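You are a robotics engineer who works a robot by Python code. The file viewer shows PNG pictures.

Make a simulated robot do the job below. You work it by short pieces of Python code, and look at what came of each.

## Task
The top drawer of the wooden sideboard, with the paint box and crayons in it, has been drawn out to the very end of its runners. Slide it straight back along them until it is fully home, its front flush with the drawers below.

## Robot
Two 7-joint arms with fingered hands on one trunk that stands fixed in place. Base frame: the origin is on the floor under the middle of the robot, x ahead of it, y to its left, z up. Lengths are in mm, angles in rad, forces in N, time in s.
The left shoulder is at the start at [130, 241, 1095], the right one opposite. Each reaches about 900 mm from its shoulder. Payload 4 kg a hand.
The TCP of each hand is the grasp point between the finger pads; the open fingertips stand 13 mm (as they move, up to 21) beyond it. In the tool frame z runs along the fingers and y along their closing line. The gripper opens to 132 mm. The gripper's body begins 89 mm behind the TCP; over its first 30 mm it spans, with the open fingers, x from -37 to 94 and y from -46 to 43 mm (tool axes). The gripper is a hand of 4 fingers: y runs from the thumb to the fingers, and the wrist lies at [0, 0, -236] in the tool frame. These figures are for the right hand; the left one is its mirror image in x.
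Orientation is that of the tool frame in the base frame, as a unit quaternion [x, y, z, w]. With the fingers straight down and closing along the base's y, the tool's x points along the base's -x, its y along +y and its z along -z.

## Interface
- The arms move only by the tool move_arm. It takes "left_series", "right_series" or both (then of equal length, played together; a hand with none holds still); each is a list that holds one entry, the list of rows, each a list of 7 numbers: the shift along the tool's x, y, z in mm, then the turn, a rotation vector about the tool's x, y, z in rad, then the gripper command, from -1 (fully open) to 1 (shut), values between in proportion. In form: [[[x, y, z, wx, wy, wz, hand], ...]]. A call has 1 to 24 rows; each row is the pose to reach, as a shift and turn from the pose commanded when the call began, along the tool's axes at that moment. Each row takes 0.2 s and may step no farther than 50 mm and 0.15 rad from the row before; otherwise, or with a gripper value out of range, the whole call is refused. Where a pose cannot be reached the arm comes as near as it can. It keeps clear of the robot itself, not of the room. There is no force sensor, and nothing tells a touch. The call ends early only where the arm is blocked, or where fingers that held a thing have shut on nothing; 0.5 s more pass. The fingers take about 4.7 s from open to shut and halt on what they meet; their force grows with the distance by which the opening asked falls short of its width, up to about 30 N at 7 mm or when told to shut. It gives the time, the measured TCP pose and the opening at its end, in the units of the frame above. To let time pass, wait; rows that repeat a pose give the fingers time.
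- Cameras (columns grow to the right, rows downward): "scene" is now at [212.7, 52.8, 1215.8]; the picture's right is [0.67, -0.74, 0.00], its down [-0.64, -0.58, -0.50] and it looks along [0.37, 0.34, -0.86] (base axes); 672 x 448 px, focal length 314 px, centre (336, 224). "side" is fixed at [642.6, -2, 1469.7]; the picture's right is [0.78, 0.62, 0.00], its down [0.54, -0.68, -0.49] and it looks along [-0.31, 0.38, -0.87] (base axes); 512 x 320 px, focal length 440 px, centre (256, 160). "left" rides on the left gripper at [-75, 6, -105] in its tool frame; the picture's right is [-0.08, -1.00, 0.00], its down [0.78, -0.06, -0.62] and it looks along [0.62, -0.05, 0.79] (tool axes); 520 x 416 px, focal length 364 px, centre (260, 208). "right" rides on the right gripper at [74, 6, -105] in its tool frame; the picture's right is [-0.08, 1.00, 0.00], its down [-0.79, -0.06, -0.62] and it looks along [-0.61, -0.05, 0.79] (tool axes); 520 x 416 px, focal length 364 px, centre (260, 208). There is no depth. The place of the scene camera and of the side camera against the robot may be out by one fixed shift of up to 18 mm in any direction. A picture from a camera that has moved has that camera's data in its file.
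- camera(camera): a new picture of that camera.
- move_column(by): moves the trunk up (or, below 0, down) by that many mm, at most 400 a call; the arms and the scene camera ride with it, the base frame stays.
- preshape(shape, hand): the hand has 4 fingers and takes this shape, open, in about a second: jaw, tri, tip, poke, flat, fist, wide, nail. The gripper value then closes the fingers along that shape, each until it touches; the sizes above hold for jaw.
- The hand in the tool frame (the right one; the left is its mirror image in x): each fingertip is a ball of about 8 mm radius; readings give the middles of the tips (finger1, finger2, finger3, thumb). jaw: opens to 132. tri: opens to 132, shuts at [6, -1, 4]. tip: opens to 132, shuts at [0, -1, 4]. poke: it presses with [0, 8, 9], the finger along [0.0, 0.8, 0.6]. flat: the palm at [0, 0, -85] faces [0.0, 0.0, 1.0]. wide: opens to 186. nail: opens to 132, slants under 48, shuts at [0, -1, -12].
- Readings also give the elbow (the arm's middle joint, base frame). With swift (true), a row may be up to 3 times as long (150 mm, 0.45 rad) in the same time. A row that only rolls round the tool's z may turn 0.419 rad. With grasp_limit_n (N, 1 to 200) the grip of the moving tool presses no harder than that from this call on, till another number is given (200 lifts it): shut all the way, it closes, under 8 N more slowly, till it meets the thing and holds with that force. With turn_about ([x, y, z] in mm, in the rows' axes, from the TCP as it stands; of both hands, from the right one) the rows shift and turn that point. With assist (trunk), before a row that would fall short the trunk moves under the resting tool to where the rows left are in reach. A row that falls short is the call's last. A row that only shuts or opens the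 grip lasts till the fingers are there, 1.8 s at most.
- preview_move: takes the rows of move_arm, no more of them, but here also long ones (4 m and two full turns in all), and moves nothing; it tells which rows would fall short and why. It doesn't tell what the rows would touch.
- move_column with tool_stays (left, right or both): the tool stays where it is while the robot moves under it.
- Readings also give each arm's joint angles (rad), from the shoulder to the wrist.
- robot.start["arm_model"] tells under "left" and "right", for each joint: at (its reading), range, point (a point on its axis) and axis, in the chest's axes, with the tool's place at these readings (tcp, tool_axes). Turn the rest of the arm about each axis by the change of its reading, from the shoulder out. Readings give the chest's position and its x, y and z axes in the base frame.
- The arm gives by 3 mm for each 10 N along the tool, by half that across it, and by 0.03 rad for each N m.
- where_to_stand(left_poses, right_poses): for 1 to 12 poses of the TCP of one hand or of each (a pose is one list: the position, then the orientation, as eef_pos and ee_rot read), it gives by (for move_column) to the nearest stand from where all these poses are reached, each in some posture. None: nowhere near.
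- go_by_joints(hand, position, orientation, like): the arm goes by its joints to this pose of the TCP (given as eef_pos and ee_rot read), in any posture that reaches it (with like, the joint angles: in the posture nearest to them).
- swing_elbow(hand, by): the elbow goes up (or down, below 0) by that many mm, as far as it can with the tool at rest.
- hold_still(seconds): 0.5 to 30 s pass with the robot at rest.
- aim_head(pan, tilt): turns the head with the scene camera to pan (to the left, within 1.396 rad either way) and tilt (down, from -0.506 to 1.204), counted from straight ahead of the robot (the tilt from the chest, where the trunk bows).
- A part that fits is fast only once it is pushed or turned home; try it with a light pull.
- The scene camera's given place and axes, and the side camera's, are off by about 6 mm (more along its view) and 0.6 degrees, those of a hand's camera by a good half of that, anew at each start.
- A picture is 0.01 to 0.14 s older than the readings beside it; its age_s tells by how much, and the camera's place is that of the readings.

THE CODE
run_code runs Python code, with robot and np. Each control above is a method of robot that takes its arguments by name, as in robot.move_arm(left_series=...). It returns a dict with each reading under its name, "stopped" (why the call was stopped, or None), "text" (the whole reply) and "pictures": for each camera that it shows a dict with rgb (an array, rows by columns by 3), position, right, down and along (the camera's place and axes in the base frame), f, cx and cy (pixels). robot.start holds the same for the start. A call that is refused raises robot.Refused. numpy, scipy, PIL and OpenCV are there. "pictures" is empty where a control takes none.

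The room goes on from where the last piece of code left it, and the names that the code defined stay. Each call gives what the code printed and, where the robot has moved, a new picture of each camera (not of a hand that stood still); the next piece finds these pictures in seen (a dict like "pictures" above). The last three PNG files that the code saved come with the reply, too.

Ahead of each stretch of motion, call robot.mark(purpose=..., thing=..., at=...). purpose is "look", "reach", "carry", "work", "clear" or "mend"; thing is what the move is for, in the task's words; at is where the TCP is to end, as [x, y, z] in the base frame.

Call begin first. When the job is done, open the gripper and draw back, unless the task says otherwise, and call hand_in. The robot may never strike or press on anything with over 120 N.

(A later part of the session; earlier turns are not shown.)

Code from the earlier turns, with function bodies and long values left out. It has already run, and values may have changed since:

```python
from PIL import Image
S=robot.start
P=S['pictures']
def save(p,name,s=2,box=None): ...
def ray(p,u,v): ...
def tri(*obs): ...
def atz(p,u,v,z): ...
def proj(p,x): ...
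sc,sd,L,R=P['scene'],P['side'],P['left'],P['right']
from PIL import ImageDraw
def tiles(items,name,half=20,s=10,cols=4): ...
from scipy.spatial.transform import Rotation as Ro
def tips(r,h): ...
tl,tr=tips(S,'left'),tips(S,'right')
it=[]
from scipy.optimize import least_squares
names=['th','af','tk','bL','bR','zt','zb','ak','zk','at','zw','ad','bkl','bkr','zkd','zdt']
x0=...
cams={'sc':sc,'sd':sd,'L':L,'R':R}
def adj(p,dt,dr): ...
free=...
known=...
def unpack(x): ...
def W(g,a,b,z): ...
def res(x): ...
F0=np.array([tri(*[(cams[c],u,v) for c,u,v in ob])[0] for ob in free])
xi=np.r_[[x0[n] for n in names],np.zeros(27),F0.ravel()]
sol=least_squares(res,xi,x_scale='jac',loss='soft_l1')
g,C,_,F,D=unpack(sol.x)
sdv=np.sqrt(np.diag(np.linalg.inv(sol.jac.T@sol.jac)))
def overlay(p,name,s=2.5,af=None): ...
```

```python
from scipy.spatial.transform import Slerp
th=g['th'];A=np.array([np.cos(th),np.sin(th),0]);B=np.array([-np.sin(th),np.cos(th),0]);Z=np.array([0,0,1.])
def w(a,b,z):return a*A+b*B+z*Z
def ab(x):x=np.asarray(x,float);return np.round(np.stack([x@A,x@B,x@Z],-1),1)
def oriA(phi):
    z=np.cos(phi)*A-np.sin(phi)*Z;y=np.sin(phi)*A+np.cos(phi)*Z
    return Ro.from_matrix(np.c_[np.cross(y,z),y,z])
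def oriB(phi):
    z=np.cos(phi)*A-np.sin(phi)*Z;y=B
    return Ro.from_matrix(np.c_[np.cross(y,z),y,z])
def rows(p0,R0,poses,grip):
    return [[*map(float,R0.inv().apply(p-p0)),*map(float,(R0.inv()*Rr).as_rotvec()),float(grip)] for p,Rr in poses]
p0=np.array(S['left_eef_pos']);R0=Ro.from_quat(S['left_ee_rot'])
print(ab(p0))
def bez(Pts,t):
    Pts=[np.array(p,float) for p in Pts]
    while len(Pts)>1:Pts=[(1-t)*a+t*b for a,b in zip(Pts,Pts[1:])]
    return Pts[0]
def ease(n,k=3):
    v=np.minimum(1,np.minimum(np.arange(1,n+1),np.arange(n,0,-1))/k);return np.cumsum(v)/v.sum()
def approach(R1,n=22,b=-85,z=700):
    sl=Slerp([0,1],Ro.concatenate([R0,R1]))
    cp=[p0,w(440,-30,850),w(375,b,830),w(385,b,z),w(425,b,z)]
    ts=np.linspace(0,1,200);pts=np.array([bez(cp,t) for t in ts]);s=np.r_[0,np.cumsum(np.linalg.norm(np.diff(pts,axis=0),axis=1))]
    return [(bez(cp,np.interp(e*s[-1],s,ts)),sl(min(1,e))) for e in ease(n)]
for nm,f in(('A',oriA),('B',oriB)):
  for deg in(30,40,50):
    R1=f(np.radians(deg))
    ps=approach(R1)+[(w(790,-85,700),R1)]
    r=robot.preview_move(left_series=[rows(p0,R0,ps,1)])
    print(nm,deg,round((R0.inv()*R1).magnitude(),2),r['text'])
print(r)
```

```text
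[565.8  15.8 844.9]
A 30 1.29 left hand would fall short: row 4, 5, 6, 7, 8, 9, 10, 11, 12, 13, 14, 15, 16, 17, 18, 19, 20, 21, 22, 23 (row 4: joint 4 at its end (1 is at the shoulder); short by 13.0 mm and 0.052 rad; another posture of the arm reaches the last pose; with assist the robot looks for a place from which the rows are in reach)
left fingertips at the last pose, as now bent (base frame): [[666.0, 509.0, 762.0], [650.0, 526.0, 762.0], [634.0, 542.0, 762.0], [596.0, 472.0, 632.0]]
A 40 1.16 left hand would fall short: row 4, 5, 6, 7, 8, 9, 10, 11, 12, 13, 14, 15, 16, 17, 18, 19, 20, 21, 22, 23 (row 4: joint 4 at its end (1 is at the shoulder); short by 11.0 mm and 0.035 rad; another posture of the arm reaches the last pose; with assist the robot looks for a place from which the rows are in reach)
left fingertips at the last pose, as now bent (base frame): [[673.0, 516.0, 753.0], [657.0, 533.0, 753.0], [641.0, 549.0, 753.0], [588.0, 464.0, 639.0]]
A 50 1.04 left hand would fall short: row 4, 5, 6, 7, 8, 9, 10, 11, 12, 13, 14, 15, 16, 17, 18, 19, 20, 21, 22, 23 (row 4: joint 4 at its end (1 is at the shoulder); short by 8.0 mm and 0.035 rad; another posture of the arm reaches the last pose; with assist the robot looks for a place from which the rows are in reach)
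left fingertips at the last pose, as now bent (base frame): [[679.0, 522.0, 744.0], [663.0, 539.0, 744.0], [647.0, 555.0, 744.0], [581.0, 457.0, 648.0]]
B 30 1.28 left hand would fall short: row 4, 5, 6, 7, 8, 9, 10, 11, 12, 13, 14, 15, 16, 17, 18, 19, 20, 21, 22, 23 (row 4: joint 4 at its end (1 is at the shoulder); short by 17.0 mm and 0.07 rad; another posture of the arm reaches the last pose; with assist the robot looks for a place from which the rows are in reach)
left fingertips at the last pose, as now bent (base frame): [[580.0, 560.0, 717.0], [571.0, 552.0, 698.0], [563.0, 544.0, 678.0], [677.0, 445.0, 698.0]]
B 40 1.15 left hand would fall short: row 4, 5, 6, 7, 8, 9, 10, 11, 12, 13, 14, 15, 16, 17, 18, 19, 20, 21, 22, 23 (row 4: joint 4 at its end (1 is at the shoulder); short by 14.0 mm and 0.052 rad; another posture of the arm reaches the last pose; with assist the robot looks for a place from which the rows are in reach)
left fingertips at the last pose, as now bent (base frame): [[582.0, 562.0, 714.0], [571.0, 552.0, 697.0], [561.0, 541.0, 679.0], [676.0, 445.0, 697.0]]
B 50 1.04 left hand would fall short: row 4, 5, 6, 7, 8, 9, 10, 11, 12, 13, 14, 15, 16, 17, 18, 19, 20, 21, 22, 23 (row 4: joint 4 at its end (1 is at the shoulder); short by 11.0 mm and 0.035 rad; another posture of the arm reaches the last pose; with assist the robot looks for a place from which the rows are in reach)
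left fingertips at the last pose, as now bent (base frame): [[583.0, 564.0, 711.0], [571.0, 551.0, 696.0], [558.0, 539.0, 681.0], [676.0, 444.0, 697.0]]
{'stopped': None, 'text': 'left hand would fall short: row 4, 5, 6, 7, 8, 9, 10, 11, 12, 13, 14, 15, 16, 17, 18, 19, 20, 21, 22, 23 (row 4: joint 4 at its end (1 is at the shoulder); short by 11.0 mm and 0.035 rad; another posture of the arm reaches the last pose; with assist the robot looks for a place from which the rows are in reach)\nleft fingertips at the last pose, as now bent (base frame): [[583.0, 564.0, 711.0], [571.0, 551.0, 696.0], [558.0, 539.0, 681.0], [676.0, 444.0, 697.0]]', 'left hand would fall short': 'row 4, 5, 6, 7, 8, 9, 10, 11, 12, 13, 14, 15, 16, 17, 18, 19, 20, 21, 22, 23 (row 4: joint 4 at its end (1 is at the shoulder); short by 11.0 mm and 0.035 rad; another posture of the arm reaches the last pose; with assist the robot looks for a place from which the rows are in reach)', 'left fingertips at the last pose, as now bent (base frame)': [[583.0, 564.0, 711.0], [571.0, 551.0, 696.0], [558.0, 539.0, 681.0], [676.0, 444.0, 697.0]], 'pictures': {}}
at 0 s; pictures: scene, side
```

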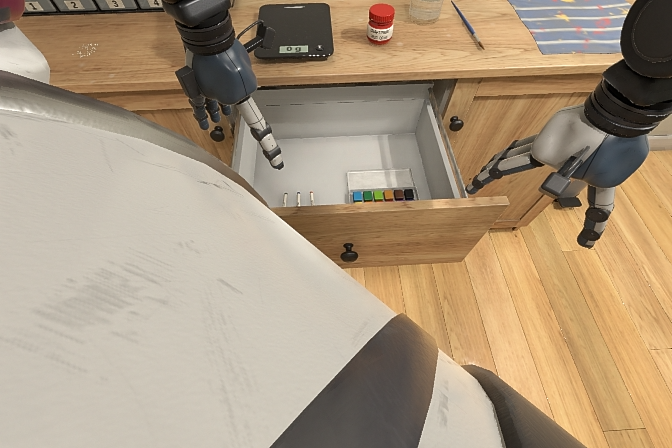

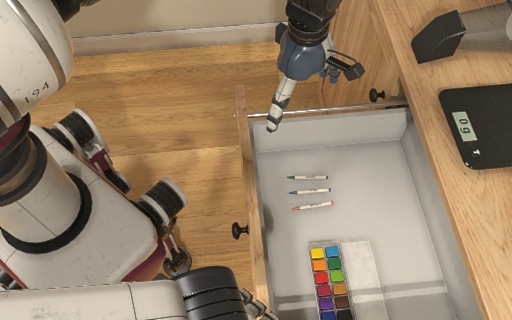

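```python
AM=S['arm_model']
def fk(q,h='left',r=S):
    m=AM[h];pts=np.array(m['point']+[m['tcp']],float);ax=np.array(m['axis'],float);T=np.array(m['tool_axes'],float)
    for i in range(7):
        Q=Ro.from_rotvec(ax[i]/np.linalg.norm(ax[i])*(q[i]-m['at'][i])).as_matrix()
        pts[i+1:]=(pts[i+1:]-pts[i])@Q.T+pts[i];ax[i+1:]=ax[i+1:]@Q.T;T=T@Q.T
    Cx=np.array(r['chest axes']);c=np.array(r['chest position'])
    return pts@Cx+c,ax@Cx,Ro.from_matrix((T@Cx).T)
q0=np.array(AM['left']['at'])
pts,ax,Rt=fk(q0);print(pts.round(),Rt.as_quat().round(3))
for q4 in(0.035,0.5,1,2,2.353,2.45,2.513):
    q=q0.copy();q[3]=q4;p=fk(q)[0];print(q4,np.linalg.norm(p[5]-p[1]).round())
sh=pts[1];print(ab(sh))
print(ab(fk(np.array(AM['right']['at']),'right')[0]))
def sim(poses,q):
    out=[]
    for p,Rr in poses:
        for _ in range(30):
            P_,ax,Rt=fk(q)
            e=np.r_[(p-P_[7])/300,(Rr*Rt.inv()).as_rotvec()]
            J=np.vstack([np.cross(ax,P_[7]-P_[:7]).T/300,ax.T])
            q=q+0.5*np.linalg.pinv(J)@e
        out.append(q.copy())
    return out
def approach2(R1,cp,n=22,rp=1.0):
    sl=Slerp([0,1],Ro.concatenate([R0,R1]))
    ts=np.linspace(0,1,200);pts=np.array([bez(cp,t) for t in ts]);s=np.r_[0,np.cumsum(np.linalg.norm(np.diff(pts,axis=0),axis=1))]
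    return [(bez(cp,np.interp(e*s[-1],s,ts)),sl(min(1,e)**rp)) for e in ease(n)]
for nm,f in(('A',oriA),('B',oriB)):
  for deg in(35,):
    R1=f(np.radians(deg))
    ps=approach2(R1,[p0,w(540,-140,840),w(370,-235,850),w(375,-130,710),w(425,-85,695)])
    ps+=[(w(a,-85,695),R1) for a in(600,790)]
    r=robot.preview_move(left_series=[rows(p0,R0,ps,1)])
    print(nm,deg,r['text'])
    for (p,Rr),q in zip(ps,sim(ps,q0)):
        wr=p+Rr.apply([0,0,-236]);print(ab(p),wr.round(),round(np.linalg.norm(wr-sh)),q.round(2),fk(q)[0][3].round())
```

```text
[[ 130.  171. 1095.]
 [ 130.  242. 1095.]
 [ 195.  234. 1174.]
 [ 366.  237. 1346.]
 [ 392.  301. 1266.]
 [ 390.  410. 1081.]
 [ 390.  410. 1026.]
 [ 391.  410.  844.]] [0.    1.    0.    0.001]
0.035 661.0
0.5 655.0
1 609.0
2 408.0
2.353 311.0
2.45 282.0
2.513 263.0
[ 262.5   80.1 1094.6]
[[ -27.  -212.1 1094.6]
 [ -77.  -262.6 1094.6]
 [ -11.7 -311.9 1157.1]
 [ 163.  -422.4 1283.1]
 [ 255.6 -420.1 1231.8]
 [ 409.6 -384.5 1085.5]
 [ 409.5 -384.5 1030.5]
 [ 409.5 -384.5  849.1]]
A 35 left hand would fall short: row 15 (row 15: the arm would meet the robot's body; short by 16.0 mm and 0.052 rad; another posture of the arm reaches the last pose; with assist the robot looks for a place from which the rows are in reach)
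left fingertips at the last pose, as now bent (base frame): [[670.0, 513.0, 753.0], [654.0, 529.0, 753.0], [637.0, 546.0, 753.0], [592.0, 468.0, 630.0]]
[564.6   9.3 844.7] [ 392.  401. 1081.] 307 [ 2.78 -0.09 -0.68  2.37  1.12 -0.51 -0.02] [ 364.  229. 1348.]
[561.7  -3.5 844.3] [ 396.  382. 1080.] 301 [ 2.79 -0.13 -0.63  2.38  1.16 -0.47 -0.03] [ 360.  216. 1349.]
[556.  -22.4 843.8] [ 401.  354. 1079.] 293 [ 2.82 -0.18 -0.55  2.41  1.22 -0.4  -0.04] [ 355.  197. 1352.]
[548.7 -40.8 843.3] [ 403.  326. 1077.] 286 [ 2.84 -0.22 -0.46  2.44  1.29 -0.33 -0.05] [ 348.  179. 1354.]
[540.1 -58.5 842.5] [ 404.  298. 1074.] 280 [ 2.86 -0.26 -0.36  2.46  1.37 -0.26 -0.07] [ 341.  163. 1356.]
[530.2 -75.6 841.4] [ 403.  269. 1070.] 275 [ 2.89 -0.29 -0.25  2.47  1.47 -0.17 -0.11] [ 333.  150. 1357.]
[519.  -91.8 839.8] [ 400.  240. 1066.] 271 [ 2.91 -0.34 -0.15  2.49  1.66 -0.1  -0.24] [ 326.  133. 1356.]
[ 506.7 -107.1  837.6] [ 395.  212. 1060.] 269 [ 2.92 -0.48 -0.09  2.49  1.8  -0.13 -0.28] [ 314.   87. 1341.]
[ 493.3 -121.3  834.4] [ 389.  184. 1052.] 269 [ 2.94 -0.59 -0.01  2.5   1.87 -0.14 -0.26] [ 298.   50. 1327.]
[ 479.  -134.1  830. ] [ 381.  157. 1043.] 270 [ 2.97 -0.69  0.08  2.49  1.93 -0.12 -0.23] [ 279.   21. 1313.]
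[ 463.8 -145.2  824. ] [ 371.  131. 1032.] 272 [ 3.02 -0.78  0.19  2.48  1.98 -0.09 -0.19] [ 260.   -3. 1299.]
[ 448.1 -153.9  815.9] [ 358.  107. 1019.] 276 [ 3.07 -0.86  0.3   2.47  2.02 -0.06 -0.16] [ 239.  -25. 1283.]
[ 432.5 -159.3  805.1] [ 343.   85. 1002.] 280 [ 3.13 -0.95  0.43  2.46  2.07 -0.04 -0.12] [ 217.  -46. 1263.]
[ 418.4 -160.5  791.4] [327.  69. 982.] 285 [ 3.21 -1.06  0.56  2.44  2.12 -0.03 -0.09] [ 193.  -65. 1238.]
[ 407.4 -156.8  775.5] [309.  58. 959.] 290 [ 3.33 -1.16  0.74  2.42  2.18 -0.03 -0.05] [ 167.  -82. 1208.]
[ 400.7 -149.1  758.7] [291.  54. 935.] 294 [ 3.55 -1.27  0.99  2.41  2.25 -0.04 -0.04] [ 140.  -94. 1173.]
[ 398.3 -138.4  742.2] [274.  56. 911.] 298 [ 3.92 -1.35  1.4   2.4   2.39 -0.06 -0.09] [ 114. -100. 1138.]
[ 399.6 -126.   727. ] [258.  62. 888.] 302 [ 4.46 -1.38  1.97  2.38  2.6  -0.06 -0.24] [  92. -101. 1105.]
[ 404.5 -112.6  713.4] [244.  72. 866.] 307 [ 4.98 -1.35  2.52  2.37  2.79 -0.07 -0.36] [  71.  -97. 1073.]
[412.8 -98.6 702.2] [233.  86. 846.] 311 [ 5.32 -1.28  2.88  2.35  2.87 -0.08 -0.38] [  51.  -89. 1041.]
[420.5 -89.4 696.8] [227.  97. 835.] 313 [ 5.45 -1.22  3.03  2.35  2.89 -0.09 -0.37] [  39.  -82. 1020.]
[425. -85. 695.] [224. 103. 830.] 313 [ 5.51 -1.19  3.08  2.35  2.9  -0.1  -0.37] [  33.  -78. 1010.]
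[600. -85. 695.] [349. 226. 830.] 343 [ 6.57 -0.91  3.86  2.24  2.75 -0.59 -0.28] [148. -18. 869.]
[790. -85. 695.] [484. 360. 830.] 457 [ 7.01 -0.43  4.02  1.81  2.7  -0.78 -0.18] [275. 120. 807.]
B 35 left hand would fall short: row 6, 7, 8, 9, 10, 11, 12, 13, 14, 15, 16, 17, 18, 19, 20, 21, 22, 23, 24 (row 6: joint 4 at its end (1 is at the shoulder); short by 10.0 mm and 0.035 rad; another posture of the arm reaches the last pose; with assist the robot looks for a place from which the rows are in reach)
left fingertips at the last pose, as now bent (base frame): [[581.0, 561.0, 711.0], [571.0, 552.0, 692.0], [562.0, 543.0, 673.0], [676.0, 445.0, 693.0]]
[564.6   9.3 844.7] [ 390.  403. 1081.] 306 [ 2.79 -0.08 -0.68  2.37  1.13 -0.51 -0.01] [ 362.  233. 1349.]
[561.7  -3.5 844.3] [ 390.  388. 1080.] 299 [ 2.81 -0.09 -0.64  2.39  1.19 -0.47 -0.02] [ 357.  228. 1353.]
[556.  -22.4 843.8] [ 389.  366. 1079.] 288 [ 2.85 -0.1  -0.55  2.43  1.31 -0.39 -0.04] [ 348.  225. 1361.]
[548.7 -40.8 843.3] [ 387.  342. 1077.] 276 [ 2.89 -0.08 -0.46  2.47  1.49 -0.29 -0.12] [ 337.  226. 1369.]
[540.1 -58.5 842.5] [ 383.  318. 1074.] 265 [ 2.9  -0.13 -0.38  2.51  1.79 -0.27 -0.3 ] [ 335.  209. 1369.]
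[530.2 -75.6 841.4] [ 379.  293. 1070.] 255 [ 2.88 -0.26 -0.35  2.54  2.   -0.35 -0.35] [ 337.  163. 1358.]
[519.  -91.8 839.8] [ 373.  267. 1066.] 246 [ 2.87 -0.39 -0.29  2.57  2.15 -0.4  -0.34] [ 333.  120. 1345.]
[ 506.7 -107.1  837.6] [ 366.  241. 1060.] 238 [ 2.88 -0.51 -0.22  2.59  2.29 -0.44 -0.3 ] [ 322.   81. 1332.]
[ 493.3 -121.3  834.4] [ 358.  215. 1052.] 233 [ 2.9  -0.62 -0.13  2.61  2.42 -0.46 -0.24] [ 306.   46. 1317.]
[ 479.  -134.1  830. ] [ 349.  189. 1043.] 231 [ 2.93 -0.73 -0.02  2.62  2.54 -0.46 -0.18] [ 284.   13. 1301.]
[ 463.8 -145.2  824. ] [ 338.  163. 1032.] 231 [ 2.99 -0.84  0.11  2.62  2.66 -0.44 -0.1 ] [ 259.  -15. 1284.]
[ 448.1 -153.9  815.9] [ 326.  139. 1019.] 234 [ 3.07 -0.94  0.27  2.61  2.78 -0.4  -0.03] [ 232.  -40. 1265.]
[ 432.5 -159.3  805.1] [ 312.  116. 1002.] 240 [ 3.16 -1.03  0.44  2.59  2.91 -0.36  0.03] [ 205.  -59. 1245.]
[ 418.4 -160.5  791.4] [297.  98. 982.] 248 [ 3.27 -1.12  0.63  2.56  3.06 -0.32  0.06] [ 179.  -75. 1221.]
[ 407.4 -156.8  775.5] [282.  85. 959.] 257 [ 3.41 -1.2   0.84  2.54  3.23 -0.29  0.07] [ 156.  -87. 1196.]
[ 400.7 -149.1  758.7] [267.  78. 935.] 266 [ 3.55 -1.28  1.05  2.5   3.42 -0.26  0.03] [ 138.  -94. 1169.]
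[ 398.3 -138.4  742.2] [253.  76. 911.] 276 [ 3.71 -1.34  1.27  2.47  3.66 -0.25 -0.07] [ 127.  -99. 1145.]
[ 399.6 -126.   727. ] [242.  79. 888.] 286 [ 3.82 -1.4   1.45  2.44  3.92 -0.27 -0.22] [ 124. -102. 1122.]
[ 404.5 -112.6  713.4] [233.  84. 866.] 296 [ 3.86 -1.46  1.56  2.4   4.15 -0.3  -0.35] [ 128. -103. 1102.]
[412.8 -98.6 702.2] [227.  92. 846.] 306 [ 3.86 -1.52  1.6   2.37  4.31 -0.35 -0.43] [ 135. -103. 1081.]
[420.5 -89.4 696.8] [225.  99. 835.] 311 [ 3.85 -1.57  1.61  2.35  4.37 -0.37 -0.44] [ 140. -102. 1068.]
[425. -85. 695.] [224. 103. 830.] 313 [ 3.84 -1.59  1.62  2.35  4.4  -0.38 -0.44] [ 142. -101. 1061.]
[600. -85. 695.] [349. 226. 830.] 343 [ 4.15 -2.04  1.58  2.24  3.31 -0.53  0.43] [248. -50. 954.]
[790. -85. 695.] [484. 360. 830.] 457 [ 4.42 -2.54  1.61  1.81  2.96 -0.59  0.55] [376.  74. 922.]
at 0 s; pictures: scene, side
```

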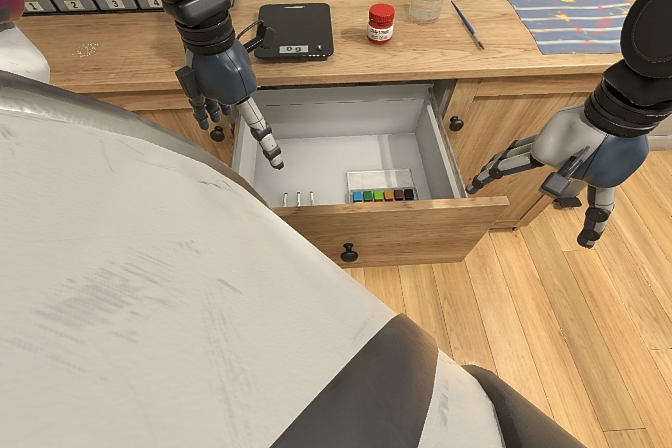

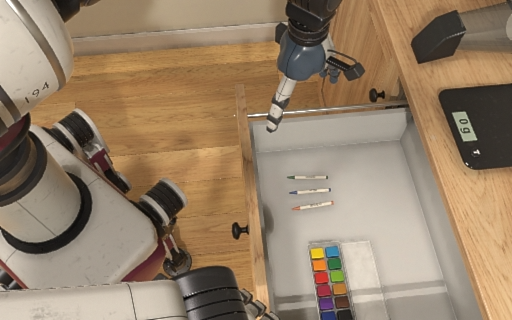

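```python
def hand_pts(opn):
    # rough sphere model of the left hand; opn 0 shut .. 1 open
    o=[]
    for x in(-23,0,23):
        base=np.array([x,28,-89.]);mid=np.array([x,40+16*opn,-38.]);tip=np.array([x,8+66*opn,5.])
        o+=[(*base,13),(*(base+mid)/2,11),(*mid,11),(*(mid+tip)/2,10),(*tip,8)]
    base=np.array([0,-30,-89.]);mid=np.array([0,-43-16*opn,-38.]);tip=np.array([0,-10-66*opn,4.])
    o+=[(*base,15),(*(base+mid)/2,13),(*mid,13),(*(mid+tip)/2,11),(*tip,9)]
    o+=[(0,0,-115,48),(0,0,-160,42),(0,0,-200,42),(0,0,-236,55),(-78,6,-110,25)]
    return np.array(o)
boxes={'front':([g['af'],g['bR'],g['zb']],[g['af']+17,g['bL'],g['zt']]),'knob':([426,-164,648],[459,-130,682])}
def clr(p,Rr,opn,bx=boxes):
    H=hand_pts(opn);X=ab(p+Rr.apply(H[:,:3]));o=[]
    for lo,hi in bx.values():o.append(round(float((np.linalg.norm(X-np.clip(X,lo,hi),axis=1)-H[:,3]).min())))
    Hr=hand_pts(1)*[-1,1,1,1];Y=ab(np.array(S['right_eef_pos'])+Ro.from_quat(S['right_ee_rot']).apply(Hr[:,:3]))
    o.append(round(float((np.linalg.norm(X[:,None]-Y[None],axis=2)-H[:,3:]-Hr[:,3]).min())))
    return o
def sm(t):t=np.clip(t,0,1);return t*t*(3-2*t)
def approach3(phi,cp,n=24,y1=0.6,t0=0.35):
    ts=np.linspace(0,1,200);pts=np.array([bez(cp,t) for t in ts]);s=np.r_[0,np.cumsum(np.linalg.norm(np.diff(pts,axis=0),axis=1))]
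    sl=Slerp([0,1],Ro.concatenate([R0,oriA(np.pi/2)]));out=[]
    for e in ease(n):
        Rr=Ro.from_rotvec(-B*(np.pi/2-phi)*np.clip((e-t0)/(1-t0),0,1)**1.3)*sl(float(np.sin(np.pi/2*min(1,e/y1))))
        out.append((bez(cp,np.interp(e*s[-1],s,ts)),Rr))
    return out
phi=np.radians(43);bp,zp=-85,680
for cp in ([p0,w(480,-90,842),w(375,-175,860),w(372,-100,720),w(420,bp,zp)],[p0,w(490,-110,842),w(365,-200,860),w(372,-100,720),w(420,bp,zp)]):
    ps=approach3(phi,cp);R1=oriA(phi)
    pp=ps+[(w(a,bp,zp),R1) for a in(600,790)]
    r=robot.preview_move(left_series=[rows(p0,R0,pp[2:],1)])
    print(r['text'],(ps[-1][1].inv()*R1).magnitude())
    for i,(p,Rr) in enumerate(ps):
        wr=p+Rr.apply([0,0,-236]);print(ab(p),wr.round(),round(np.linalg.norm(wr-sh)),clr(p,Rr,max(0,1-i*0.2/4.7)),clr(p,Rr,min(1,max(0,1.2-i*0.2/4.7))))
```

```text
left hand would fall short: row 8, 9, 10, 11, 12, 13, 14, 15, 16, 17, 18, 19, 20, 21, 22, 23 (row 8: joint 1, 4 at its end (1 is at the shoulder); short by 9.0 mm and 0.035 rad; another posture of the arm reaches the last pose; with assist the robot looks for a place from which the rows are in reach)
left fingertips at the last pose, as now bent (base frame): [[675.0, 518.0, 731.0], [659.0, 535.0, 731.0], [643.0, 551.0, 731.0], [586.0, 462.0, 622.0]] 2.6766507790745728e-16
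[562.3  11.6 844.8] [ 391.  404. 1081.] 307 [61, 179, 266] [61, 179, 266]
[555.4   3.3 844.6] [ 392.  393. 1081.] 303 [58, 176, 262] [57, 175, 259]
[544.8  -9.1 844.5] [ 393.  377. 1081.] 296 [55, 171, 254] [54, 169, 250]
[534.  -21.2 844.4] [ 394.  361. 1080.] 290 [53, 167, 247] [53, 165, 242]
[523.  -33.1 844.1] [ 394.  345. 1080.] 284 [53, 164, 233] [53, 162, 233]
[511.7 -44.8 843.7] [ 395.  328. 1080.] 279 [53, 161, 213] [55, 160, 213]
[500.1 -56.2 842.9] [ 395.  312. 1079.] 274 [54, 158, 195] [58, 157, 195]
[488.3 -67.2 841.7] [ 394.  296. 1078.] 270 [56, 155, 177] [62, 154, 177]
[476.2 -77.9 839.7] [ 392.  279. 1076.] 265 [59, 151, 160] [66, 151, 160]
[463.9 -88.  836.8] [ 385.  258. 1073.] 257 [57, 145, 144] [66, 146, 144]
[451.3 -97.4 832.7] [ 376.  236. 1068.] 248 [49, 139, 130] [56, 140, 130]
[ 438.7 -105.8  826.9] [ 366.  213. 1061.] 240 [41, 132, 113] [46, 134, 113]
[ 426.4 -112.7  818.8] [ 354.  192. 1051.] 233 [35, 124, 100] [37, 127, 100]
[ 415.1 -117.5  808.2] [ 340.  172. 1038.] 228 [26, 115, 93] [29, 118, 93]
[ 405.8 -119.6  795.2] [ 326.  154. 1022.] 226 [21, 104, 93] [18, 108, 93]
[ 399.  -119.   780.4] [ 311.  141. 1003.] 227 [21, 93, 100] [12, 97, 100]
[ 395.  -116.4  765. ] [297. 130. 982.] 230 [27, 81, 111] [15, 86, 111]
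[ 393.6 -112.2  749.4] [283. 122. 960.] 236 [31, 67, 125] [20, 73, 125]
[ 394.4 -107.   734. ] [270. 117. 937.] 245 [34, 52, 134] [22, 58, 134]
[ 397.3 -101.3  719.1] [258. 113. 913.] 256 [34, 38, 143] [23, 45, 143]
[402.3 -95.4 704.8] [248. 112. 889.] 270 [32, 25, 153] [21, 32, 153]
[409.6 -89.7 691.5] [240. 112. 865.] 286 [27, 16, 162] [17, 22, 162]
[416.2 -86.4 683.6] [237. 113. 849.] 297 [23, 14, 168] [13, 18, 168]
[420. -85. 680.] [236. 114. 841.] 303 [21, 14, 170] [12, 17, 170]
left hand would fall short: row 10, 11, 12, 13, 14, 15, 16, 17, 18, 19, 20, 21, 22, 23 (row 10: joint 1, 4 at its end (1 is at the shoulder); short by 17.0 mm and 0.052 rad; another posture of the arm reaches the last pose; with assist the robot looks for a place from which the rows are in reach)
left fingertips at the last pose, as now bent (base frame): [[675.0, 518.0, 731.0], [659.0, 535.0, 731.0], [643.0, 551.0, 731.0], [586.0, 462.0, 622.0]] 2.6766507790745728e-16
[562.8  10.9 844.8] [ 392.  404. 1081.] 308 [61, 179, 266] [61, 179, 266]
[556.7   1.4 844.7] [ 394.  393. 1081.] 305 [58, 175, 260] [58, 174, 258]
[547.2 -12.7 844.5] [ 397.  376. 1081.] 299 [55, 170, 251] [54, 168, 247]
[537.2 -26.5 844.4] [ 400.  359. 1080.] 295 [54, 165, 242] [53, 163, 237]
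[526.8 -40.  844.2] [ 402.  342. 1080.] 290 [53, 162, 229] [53, 160, 229]
[515.9 -53.1 843.8] [ 404.  326. 1080.] 286 [53, 158, 208] [54, 157, 208]
[504.6 -65.8 843.1] [ 404.  309. 1079.] 283 [53, 155, 188] [57, 154, 188]
[492.8 -78.  841.9] [ 405.  292. 1078.] 280 [55, 152, 169] [60, 151, 169]
[480.6 -89.8 840.2] [ 404.  274. 1076.] 276 [57, 148, 151] [64, 148, 151]
[ 467.9 -100.8  837.5] [ 397.  252. 1073.] 268 [59, 143, 133] [67, 143, 133]
[ 454.8 -111.   833.6] [ 388.  229. 1069.] 260 [51, 137, 118] [58, 138, 118]
[ 441.4 -119.9  828.1] [ 377.  205. 1062.] 252 [43, 131, 102] [48, 133, 102]
[ 428.  -127.   820.4] [ 365.  183. 1053.] 246 [36, 124, 88] [39, 126, 88]
[ 415.5 -131.5  809.9] [ 350.  162. 1040.] 240 [28, 116, 80] [30, 119, 80]
[ 404.9 -132.6  796.6] [ 334.  145. 1023.] 237 [22, 106, 81] [20, 109, 81]
[ 397.4 -130.4  781.5] [ 318.  131. 1004.] 236 [23, 94, 89] [14, 98, 89]
[ 393.2 -125.7  765.8] [302. 122. 983.] 237 [29, 82, 103] [17, 86, 103]
[ 391.8 -119.5  750. ] [287. 116. 961.] 241 [33, 68, 119] [22, 73, 119]
[ 392.9 -112.3  734.6] [273. 112. 938.] 249 [35, 53, 130] [24, 59, 130]
[ 396.1 -104.8  719.7] [260. 110. 914.] 259 [35, 38, 141] [24, 45, 141]
[401.4 -97.3 705.4] [249. 110. 890.] 271 [32, 25, 151] [22, 32, 151]
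[409.2 -90.4 691.9] [240. 111. 865.] 286 [27, 15, 162] [18, 22, 162]
[416.  -86.5 683.7] [237. 113. 849.] 297 [23, 14, 168] [14, 18, 168]
[420. -85. 680.] [236. 114. 841.] 303 [21, 14, 170] [12, 17, 170]
at 0 s; pictures: scene, side
```

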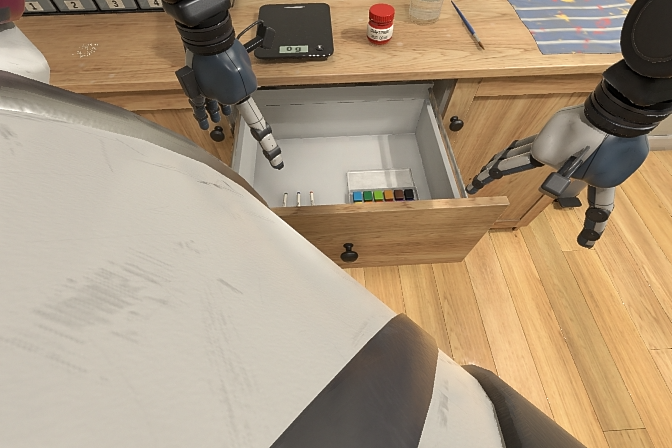

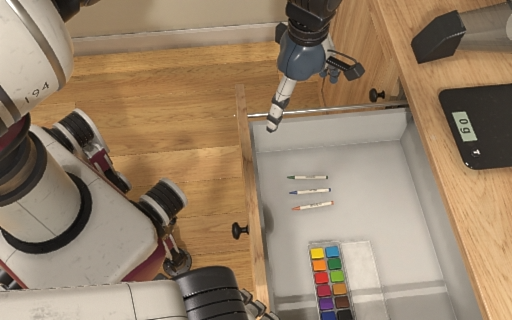

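```python
def pose(p,Rr):return [*map(float,p),*map(float,Rr.as_quat())]
def wts(**k):
    r=robot.where_to_stand(**k);return r['text']
print(wts(left_poses=[pose(*x) for x in pp[3::2]]))
for deg in(25,40):
    print('right',deg,wts(right_poses=[pose(w(a,-215,705),oriA(np.radians(deg))) for a in(420,600,790)]))
# how does the shoulder travel with the column?
def probe(d,ext):
    d=np.array(d,float);d/=np.linalg.norm(d);wr=sh+d*(661+ext)
    y=np.cross(d,[0.3,0.1,1]);y/=np.linalg.norm(y)
    return wts(left_poses=[pose(wr+236*d,Ro.from_matrix(np.c_[np.cross(y,d),y,d]))])
for d in([-0.6,0.8,0],[0,0.7,0.7],[1,0,0]):
    for ext in(-10,10,30,50,70):print(d,ext,probe(d,ext))
```

```text
by: 100.0
right 25 by: None
right 40 by: None
[-0.6, 0.8, 0] -10 by: 100.0
[-0.6, 0.8, 0] 10 by: None
[-0.6, 0.8, 0] 30 by: None
[-0.6, 0.8, 0] 50 by: None
[-0.6, 0.8, 0] 70 by: None
[0, 0.7, 0.7] -10 by: 200.0
[0, 0.7, 0.7] 10 by: 200.0
[0, 0.7, 0.7] 30 by: 200.0
[0, 0.7, 0.7] 50 by: 200.0
[0, 0.7, 0.7] 70 by: 200.0
[1, 0, 0] -10 by: -100.0
[1, 0, 0] 10 by: -100.0
[1, 0, 0] 30 by: -100.0
[1, 0, 0] 50 by: None
[1, 0, 0] 70 by: None
at 0 s; pictures: scene, side
```

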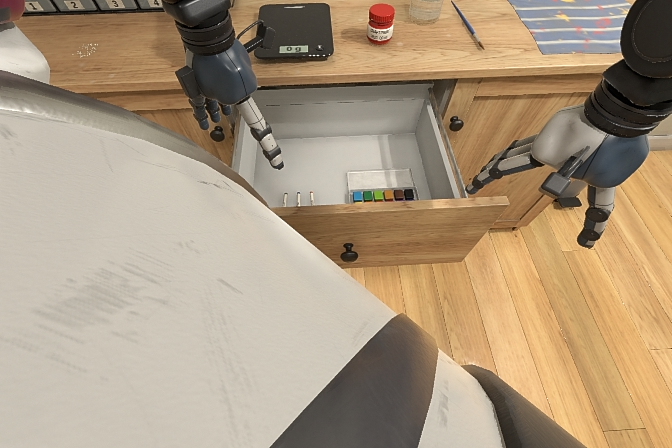

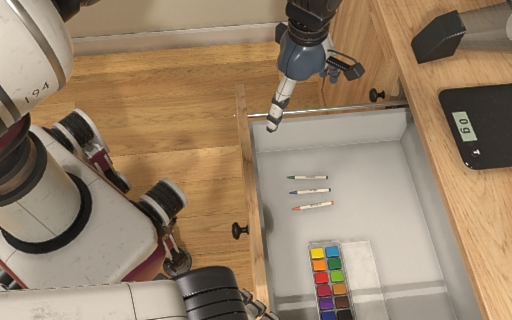

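```python
c0=np.array(S['chest position']);Rc0=Ro.from_matrix(np.array(S['chest axes']).T)
cp=[p0,w(470,-50,842),w(370,-105,865),w(372,-90,720),w(420,bp,zp)]
ps=approach3(phi,cp,y1=0.7,t0=0.2);pp=ps[1::2]+[(w(a,bp,zp),R1) for a in(500,600,700,790)]
for by,cx,pit in((100,65,0.184),(100,0,0),(130,50,0.144),(130,0,0),(160,37,0.1),(160,0,0)):
    c1=np.array([cx,0.5,c0[2]+by]);Rc1=Ro.from_rotvec([0,pit,0]);M=Rc0*Rc1.inv()
    q=[(c0+M.apply(p-c1),M*Rr) for p,Rr in [(p0,R0)]+pp]
    print(by,cx,robot.preview_move(left_series=[rows(p0,R0,q,1)])['text'].split('\n')[0],[round(np.linalg.norm(p+Rr.apply([0,0,-236])-sh)) for p,Rr in q])
```

```text
100 65 left hand would fall short: row 11, 12, 13, 14, 15, 16, 17 (row 11: the arm would meet the robot's body; short by 25.0 mm and 0.087 rad; another posture of the arm reaches the last pose; with assist the robot looks for a place from which the rows are in reach) [367, 359, 342, 325, 302, 282, 272, 276, 293, 320, 354, 390, 407, 418, 452, 504, 562]
100 0 left hand would fall short: row 10, 11, 12, 13, 14, 15, 16, 17 (row 10: the arm would meet the robot's body; short by 29.0 mm and 0.105 rad; another posture of the arm reaches the last pose; with assist the robot looks for a place from which the rows are in reach) [424, 416, 400, 384, 362, 342, 330, 329, 340, 362, 390, 422, 439, 457, 497, 553, 613]
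130 50 left hand would fall short: row 10, 11, 12, 13, 14, 15, 16, 17 (row 10: the arm would meet the robot's body; short by 26.0 mm and 0.087 rad; another posture of the arm reaches the last pose; with assist the robot looks for a place from which the rows are in reach) [390, 382, 366, 350, 328, 310, 301, 306, 324, 352, 386, 422, 440, 452, 486, 536, 592]
130 0 left hand would fall short: row 9, 10, 11, 12, 13, 14, 15, 16, 17 (row 9: the arm would meet the robot's body; short by 26.0 mm and 0.087 rad; another posture of the arm reaches the last pose; with assist the robot looks for a place from which the rows are in reach) [433, 425, 410, 395, 373, 355, 344, 346, 360, 383, 413, 446, 463, 481, 520, 573, 631]
160 37 left hand would fall short: row 9, 10, 11, 12, 13, 14, 15, 16, 17 (row 9: the arm would meet the robot's body; short by 31.0 mm and 0.105 rad; another posture of the arm reaches the last pose; with assist the robot looks for a place from which the rows are in reach) [413, 405, 390, 375, 354, 337, 330, 336, 355, 383, 417, 454, 472, 485, 518, 567, 622]
160 0 left hand would fall short: row 7, 8, 9, 10, 11, 12, 13, 14, 15, 16, 17 (row 7: the arm would meet the robot's body; short by 4.0 mm and 0.017 rad; another posture of the arm reaches the last pose; with assist the robot looks for a place from which the rows are in reach) [445, 437, 422, 407, 387, 370, 361, 364, 380, 405, 437, 472, 489, 506, 542, 594, 650]
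at 0 s; pictures: scene, side
```

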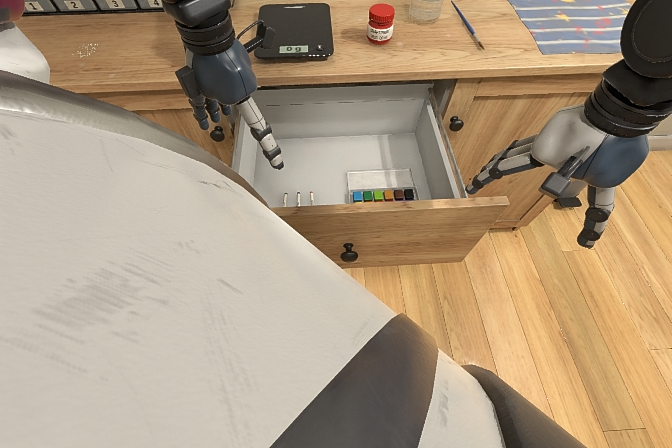

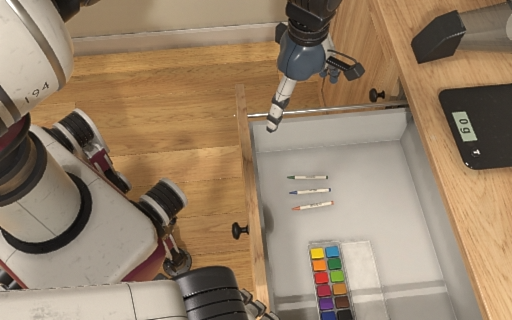

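```python
pr0=np.array(S['right_eef_pos']);Rr0=Ro.from_quat(S['right_ee_rot'])
def emu(pp,by,cx,pit,dR=(0,0,0)):
    c1=np.array([cx,0.5,c0[2]+by]);Rc1=Ro.from_rotvec([0,pit,0]);M=Rc0*Rc1.inv()
    q=[(c0+M.apply(p-c1),M*Rr) for p,Rr in [(p0,R0)]+pp]
    qr=[(c0+M.apply(pr0+[0,0,by]+np.array(dR)*min(1,i/6)-c1),M*Rr0) for i in range(len(q))]
    t=robot.preview_move(left_series=[rows(p0,R0,q,1)],right_series=[rows(pr0,Rr0,qr,-1)])['text']
    return [l[:210] for l in t.split('\n') if 'fingertips' not in l]
for by,cx,pit in((100,65,0.184),(100,0,0),(130,50,0.144)):
    for dR in((0,0,0),(0,-300,0)):
        print(by,cx,dR,emu(pp,by,cx,pit,dR))
```

```text
100 65 (0, 0, 0) ["left hand would fall short: row 11, 12, 13, 14, 15, 16, 17 (row 11: the arm would meet the robot's body; short by 25.0 mm and 0.087 rad; another posture of the arm reaches the last pose; with assist the robot l"]
100 65 (0, -300, 0) ["left hand would fall short: row 11, 12, 13, 14, 15, 16, 17 (row 11: the arm would meet the robot's body; short by 25.0 mm and 0.087 rad; another posture of the arm reaches the last pose; with assist the robot l"]
100 0 (0, 0, 0) ["left hand would fall short: row 10, 11, 12, 13, 14, 15, 16, 17 (row 10: the arm would meet the robot's body; short by 29.0 mm and 0.105 rad; another posture of the arm reaches the last pose; with assist the rob"]
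100 0 (0, -300, 0) ["left hand would fall short: row 10, 11, 12, 13, 14, 15, 16, 17 (row 10: the arm would meet the robot's body; short by 29.0 mm and 0.105 rad; another posture of the arm reaches the last pose; with assist the rob"]
130 50 (0, 0, 0) ["left hand would fall short: row 10, 11, 12, 13, 14, 15, 16, 17 (row 10: the arm would meet the robot's body; short by 26.0 mm and 0.087 rad; another posture of the arm reaches the last pose; with assist the rob"]
130 50 (0, -300, 0) ["left hand would fall short: row 10, 11, 12, 13, 14, 15, 16, 17 (row 10: the arm would meet the robot's body; short by 26.0 mm and 0.087 rad; another posture of the arm reaches the last pose; with assist the rob"]
at 0 s; pictures: scene, side
```

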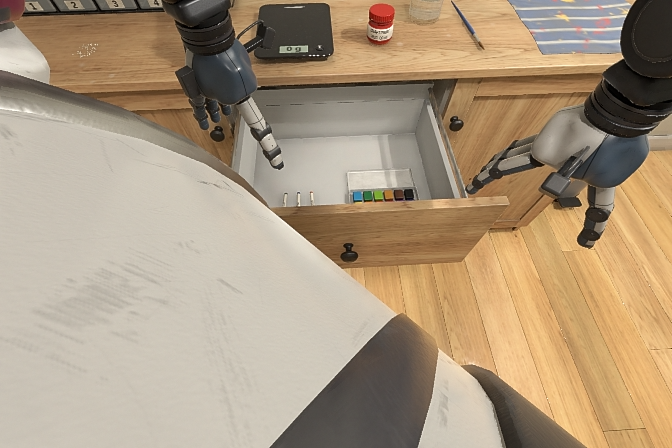

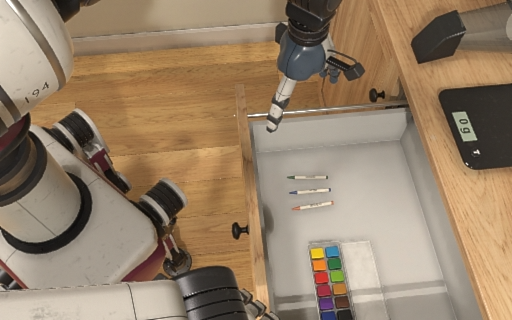

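```python
robot.mark(purpose='reach',thing='front of the top drawer',at=[float(v) for v in w(420,bp,zp).round()])
r=robot.move_column(by=125,tool_stays='left');print(r['text'])
cur=r
p0=np.array(r['left_eef_pos']);R0=Ro.from_quat(r['left_ee_rot'])
sh=fk(np.array(r['left_joint angles']),r=r)[0][1];print(sh)
cp=[p0,w(470,-50,842),w(370,-105,865),w(372,-90,720),w(420,bp,zp)]
ps=approach3(phi,cp,y1=0.7,t0=0.2);pp=ps[4:]+[(w(a,bp,zp),R1) for a in(500,600,700,795)]
print(robot.preview_move(left_series=[rows(p0,R0,pp,1)])['text'])
for i,(p,Rr) in enumerate(ps):
    wr=p+Rr.apply([0,0,-236]);print(ab(p),wr.round(),round(np.linalg.norm(wr-sh)),clr(p,Rr,max(0,1-i*0.2/4.7)),clr(p,Rr,min(1,max(0,1.2-i*0.2/4.7))))
```

```text
time: 3.1
left_eef_pos: [390.8, 409.4, 844.8]
left_ee_rot: [0.001, 1.0, 0.0, 0.001]
left_gripper_width: 131.8
left_shape: jaw
left_fingertips: [[-23.1, 74.2, 4.8], [0.0, 75.0, 5.4], [23.1, 73.0, 5.4], [0.3, -75.3, 4.2]]
left_joint angles: [2.171, 0.134, -0.443, 2.047, 1.257, -0.321, -0.023]
left_elbow: [362.2, 300.4, 1378.9]
right_eef_pos: [561.6, 13.3, 974.3]
right_ee_rot: [0.0, 1.0, 0.0, -0.001]
right_gripper_width: 132.1
right_shape: jaw
right_fingertips: [[23.3, 74.5, 4.6], [-0.5, 74.1, 4.9], [-22.6, 73.8, 4.7], [0.5, -75.4, 3.9]]
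right_joint angles: [2.194, -0.209, 0.527, 1.304, -0.419, -0.913, -0.84]
right_elbow: [354.6, -158.5, 1385.1]
trunk travel left (down, up): [-237.0, 114.0]
chest position: [41.8, 0.3, 1225.6]
chest axes: [[0.999, 0.0, -0.0452], [0.0, 1.0, 0.0], [0.0452, 0.0, 0.999]]
head pan, tilt: [0.733, 0.998]
[  61.78   241.5   1224.696]
every row is in reach
left fingertips at the last pose, as now bent (base frame): [[679.0, 522.0, 731.0], [662.0, 538.0, 731.0], [646.0, 555.0, 731.0], [589.0, 466.0, 622.0]]
[561.6  12.8 844.7] [ 389.  404. 1081.] 393 [61, 180, 267] [61, 180, 267]
[553.2   7.2 844.6] [ 387.  395. 1081.] 388 [57, 177, 264] [57, 176, 262]
[540.7  -1.2 844.5] [ 384.  380. 1081.] 380 [54, 174, 260] [54, 172, 256]
[528.   -9.5 844.5] [ 381.  365. 1081.] 372 [54, 171, 256] [54, 169, 251]
[515.2 -17.7 844.4] [ 378.  350. 1080.] 364 [53, 170, 246] [54, 167, 246]
[502.4 -25.7 844. ] [ 373.  334. 1080.] 355 [54, 168, 229] [57, 165, 229]
[489.6 -33.7 843.2] [ 365.  315. 1079.] 344 [55, 164, 213] [61, 162, 213]
[476.7 -41.5 841.7] [ 356.  295. 1077.] 334 [58, 160, 197] [65, 158, 197]
[463.9 -49.1 839.4] [ 346.  274. 1074.] 324 [61, 155, 183] [69, 154, 183]
[451.1 -56.5 836. ] [ 336.  254. 1070.] 315 [55, 150, 167] [62, 150, 167]
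[438.7 -63.6 831.2] [ 325.  233. 1063.] 309 [48, 144, 152] [54, 145, 152]
[426.8 -70.1 824.5] [ 314.  213. 1054.] 306 [43, 137, 139] [46, 139, 139]
[416.  -76.  815.7] [ 303.  194. 1043.] 306 [36, 130, 131] [39, 131, 131]
[406.8 -80.9 804.8] [ 293.  176. 1029.] 310 [29, 120, 126] [30, 123, 126]
[399.6 -84.6 792. ] [ 282.  161. 1012.] 317 [25, 110, 126] [22, 113, 126]
[394.8 -87.2 777.9] [273. 148. 993.] 327 [26, 98, 130] [17, 102, 130]
[392.3 -88.6 763.1] [264. 137. 973.] 340 [30, 84, 137] [19, 90, 137]
[391.9 -89.3 748. ] [256. 128. 951.] 354 [34, 70, 147] [22, 76, 147]
[393.5 -89.2 732.9] [249. 122. 929.] 370 [35, 55, 152] [24, 61, 152]
[396.9 -88.6 718.2] [244. 117. 907.] 387 [34, 41, 156] [24, 48, 156]
[402.3 -87.5 704.2] [239. 114. 884.] 404 [32, 28, 161] [22, 35, 161]
[409.9 -86.3 691.1] [236. 113. 862.] 422 [27, 18, 166] [17, 24, 166]
[416.3 -85.4 683.4] [236. 113. 848.] 434 [22, 15, 169] [13, 19, 169]
[420. -85. 680.] [236. 114. 841.] 440 [21, 14, 170] [12, 17, 170]
at 3 s; pictures: scene, right, side
```

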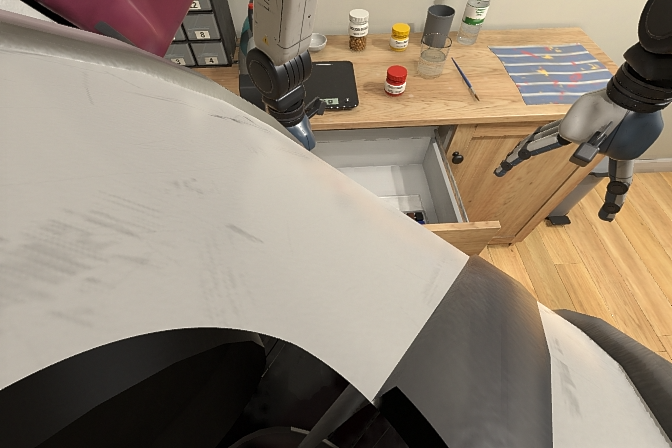

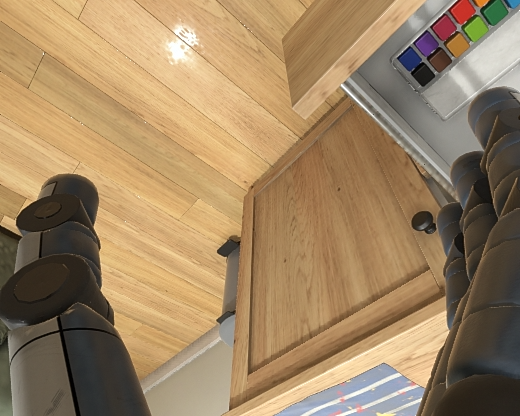

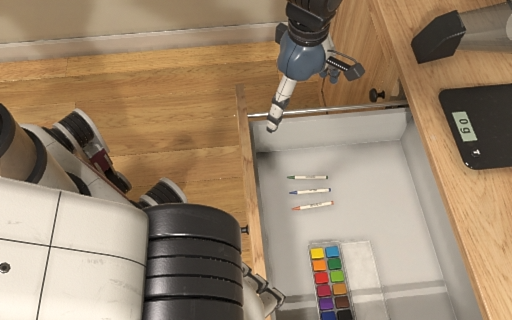

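```python
P1=dict(seen)
R2=adj(P1['right'],*D['R']);sc2=adj(P1['scene'],*D['sc'])
overlay(R2,'o1.png',2.5);overlay(sc2,'o2.png',2.5)
print(proj(R2,W(g,g['ad']-26,g['bkr'],g['zkd'])),proj(sc2,W(g,g['ad']-26,g['bkr'],g['zkd'])))
x,e=tri((R2,422,221.5),(C['sc'],456.5,125.5));print(ab(x),e)
```

```text
[420.78999088 220.55812353] [457.65910906 158.99366517]
[ 771.8 -437.8  657.3] [1.1, 1.1]
at 3 s; pictures: o1.png, o2.png
```

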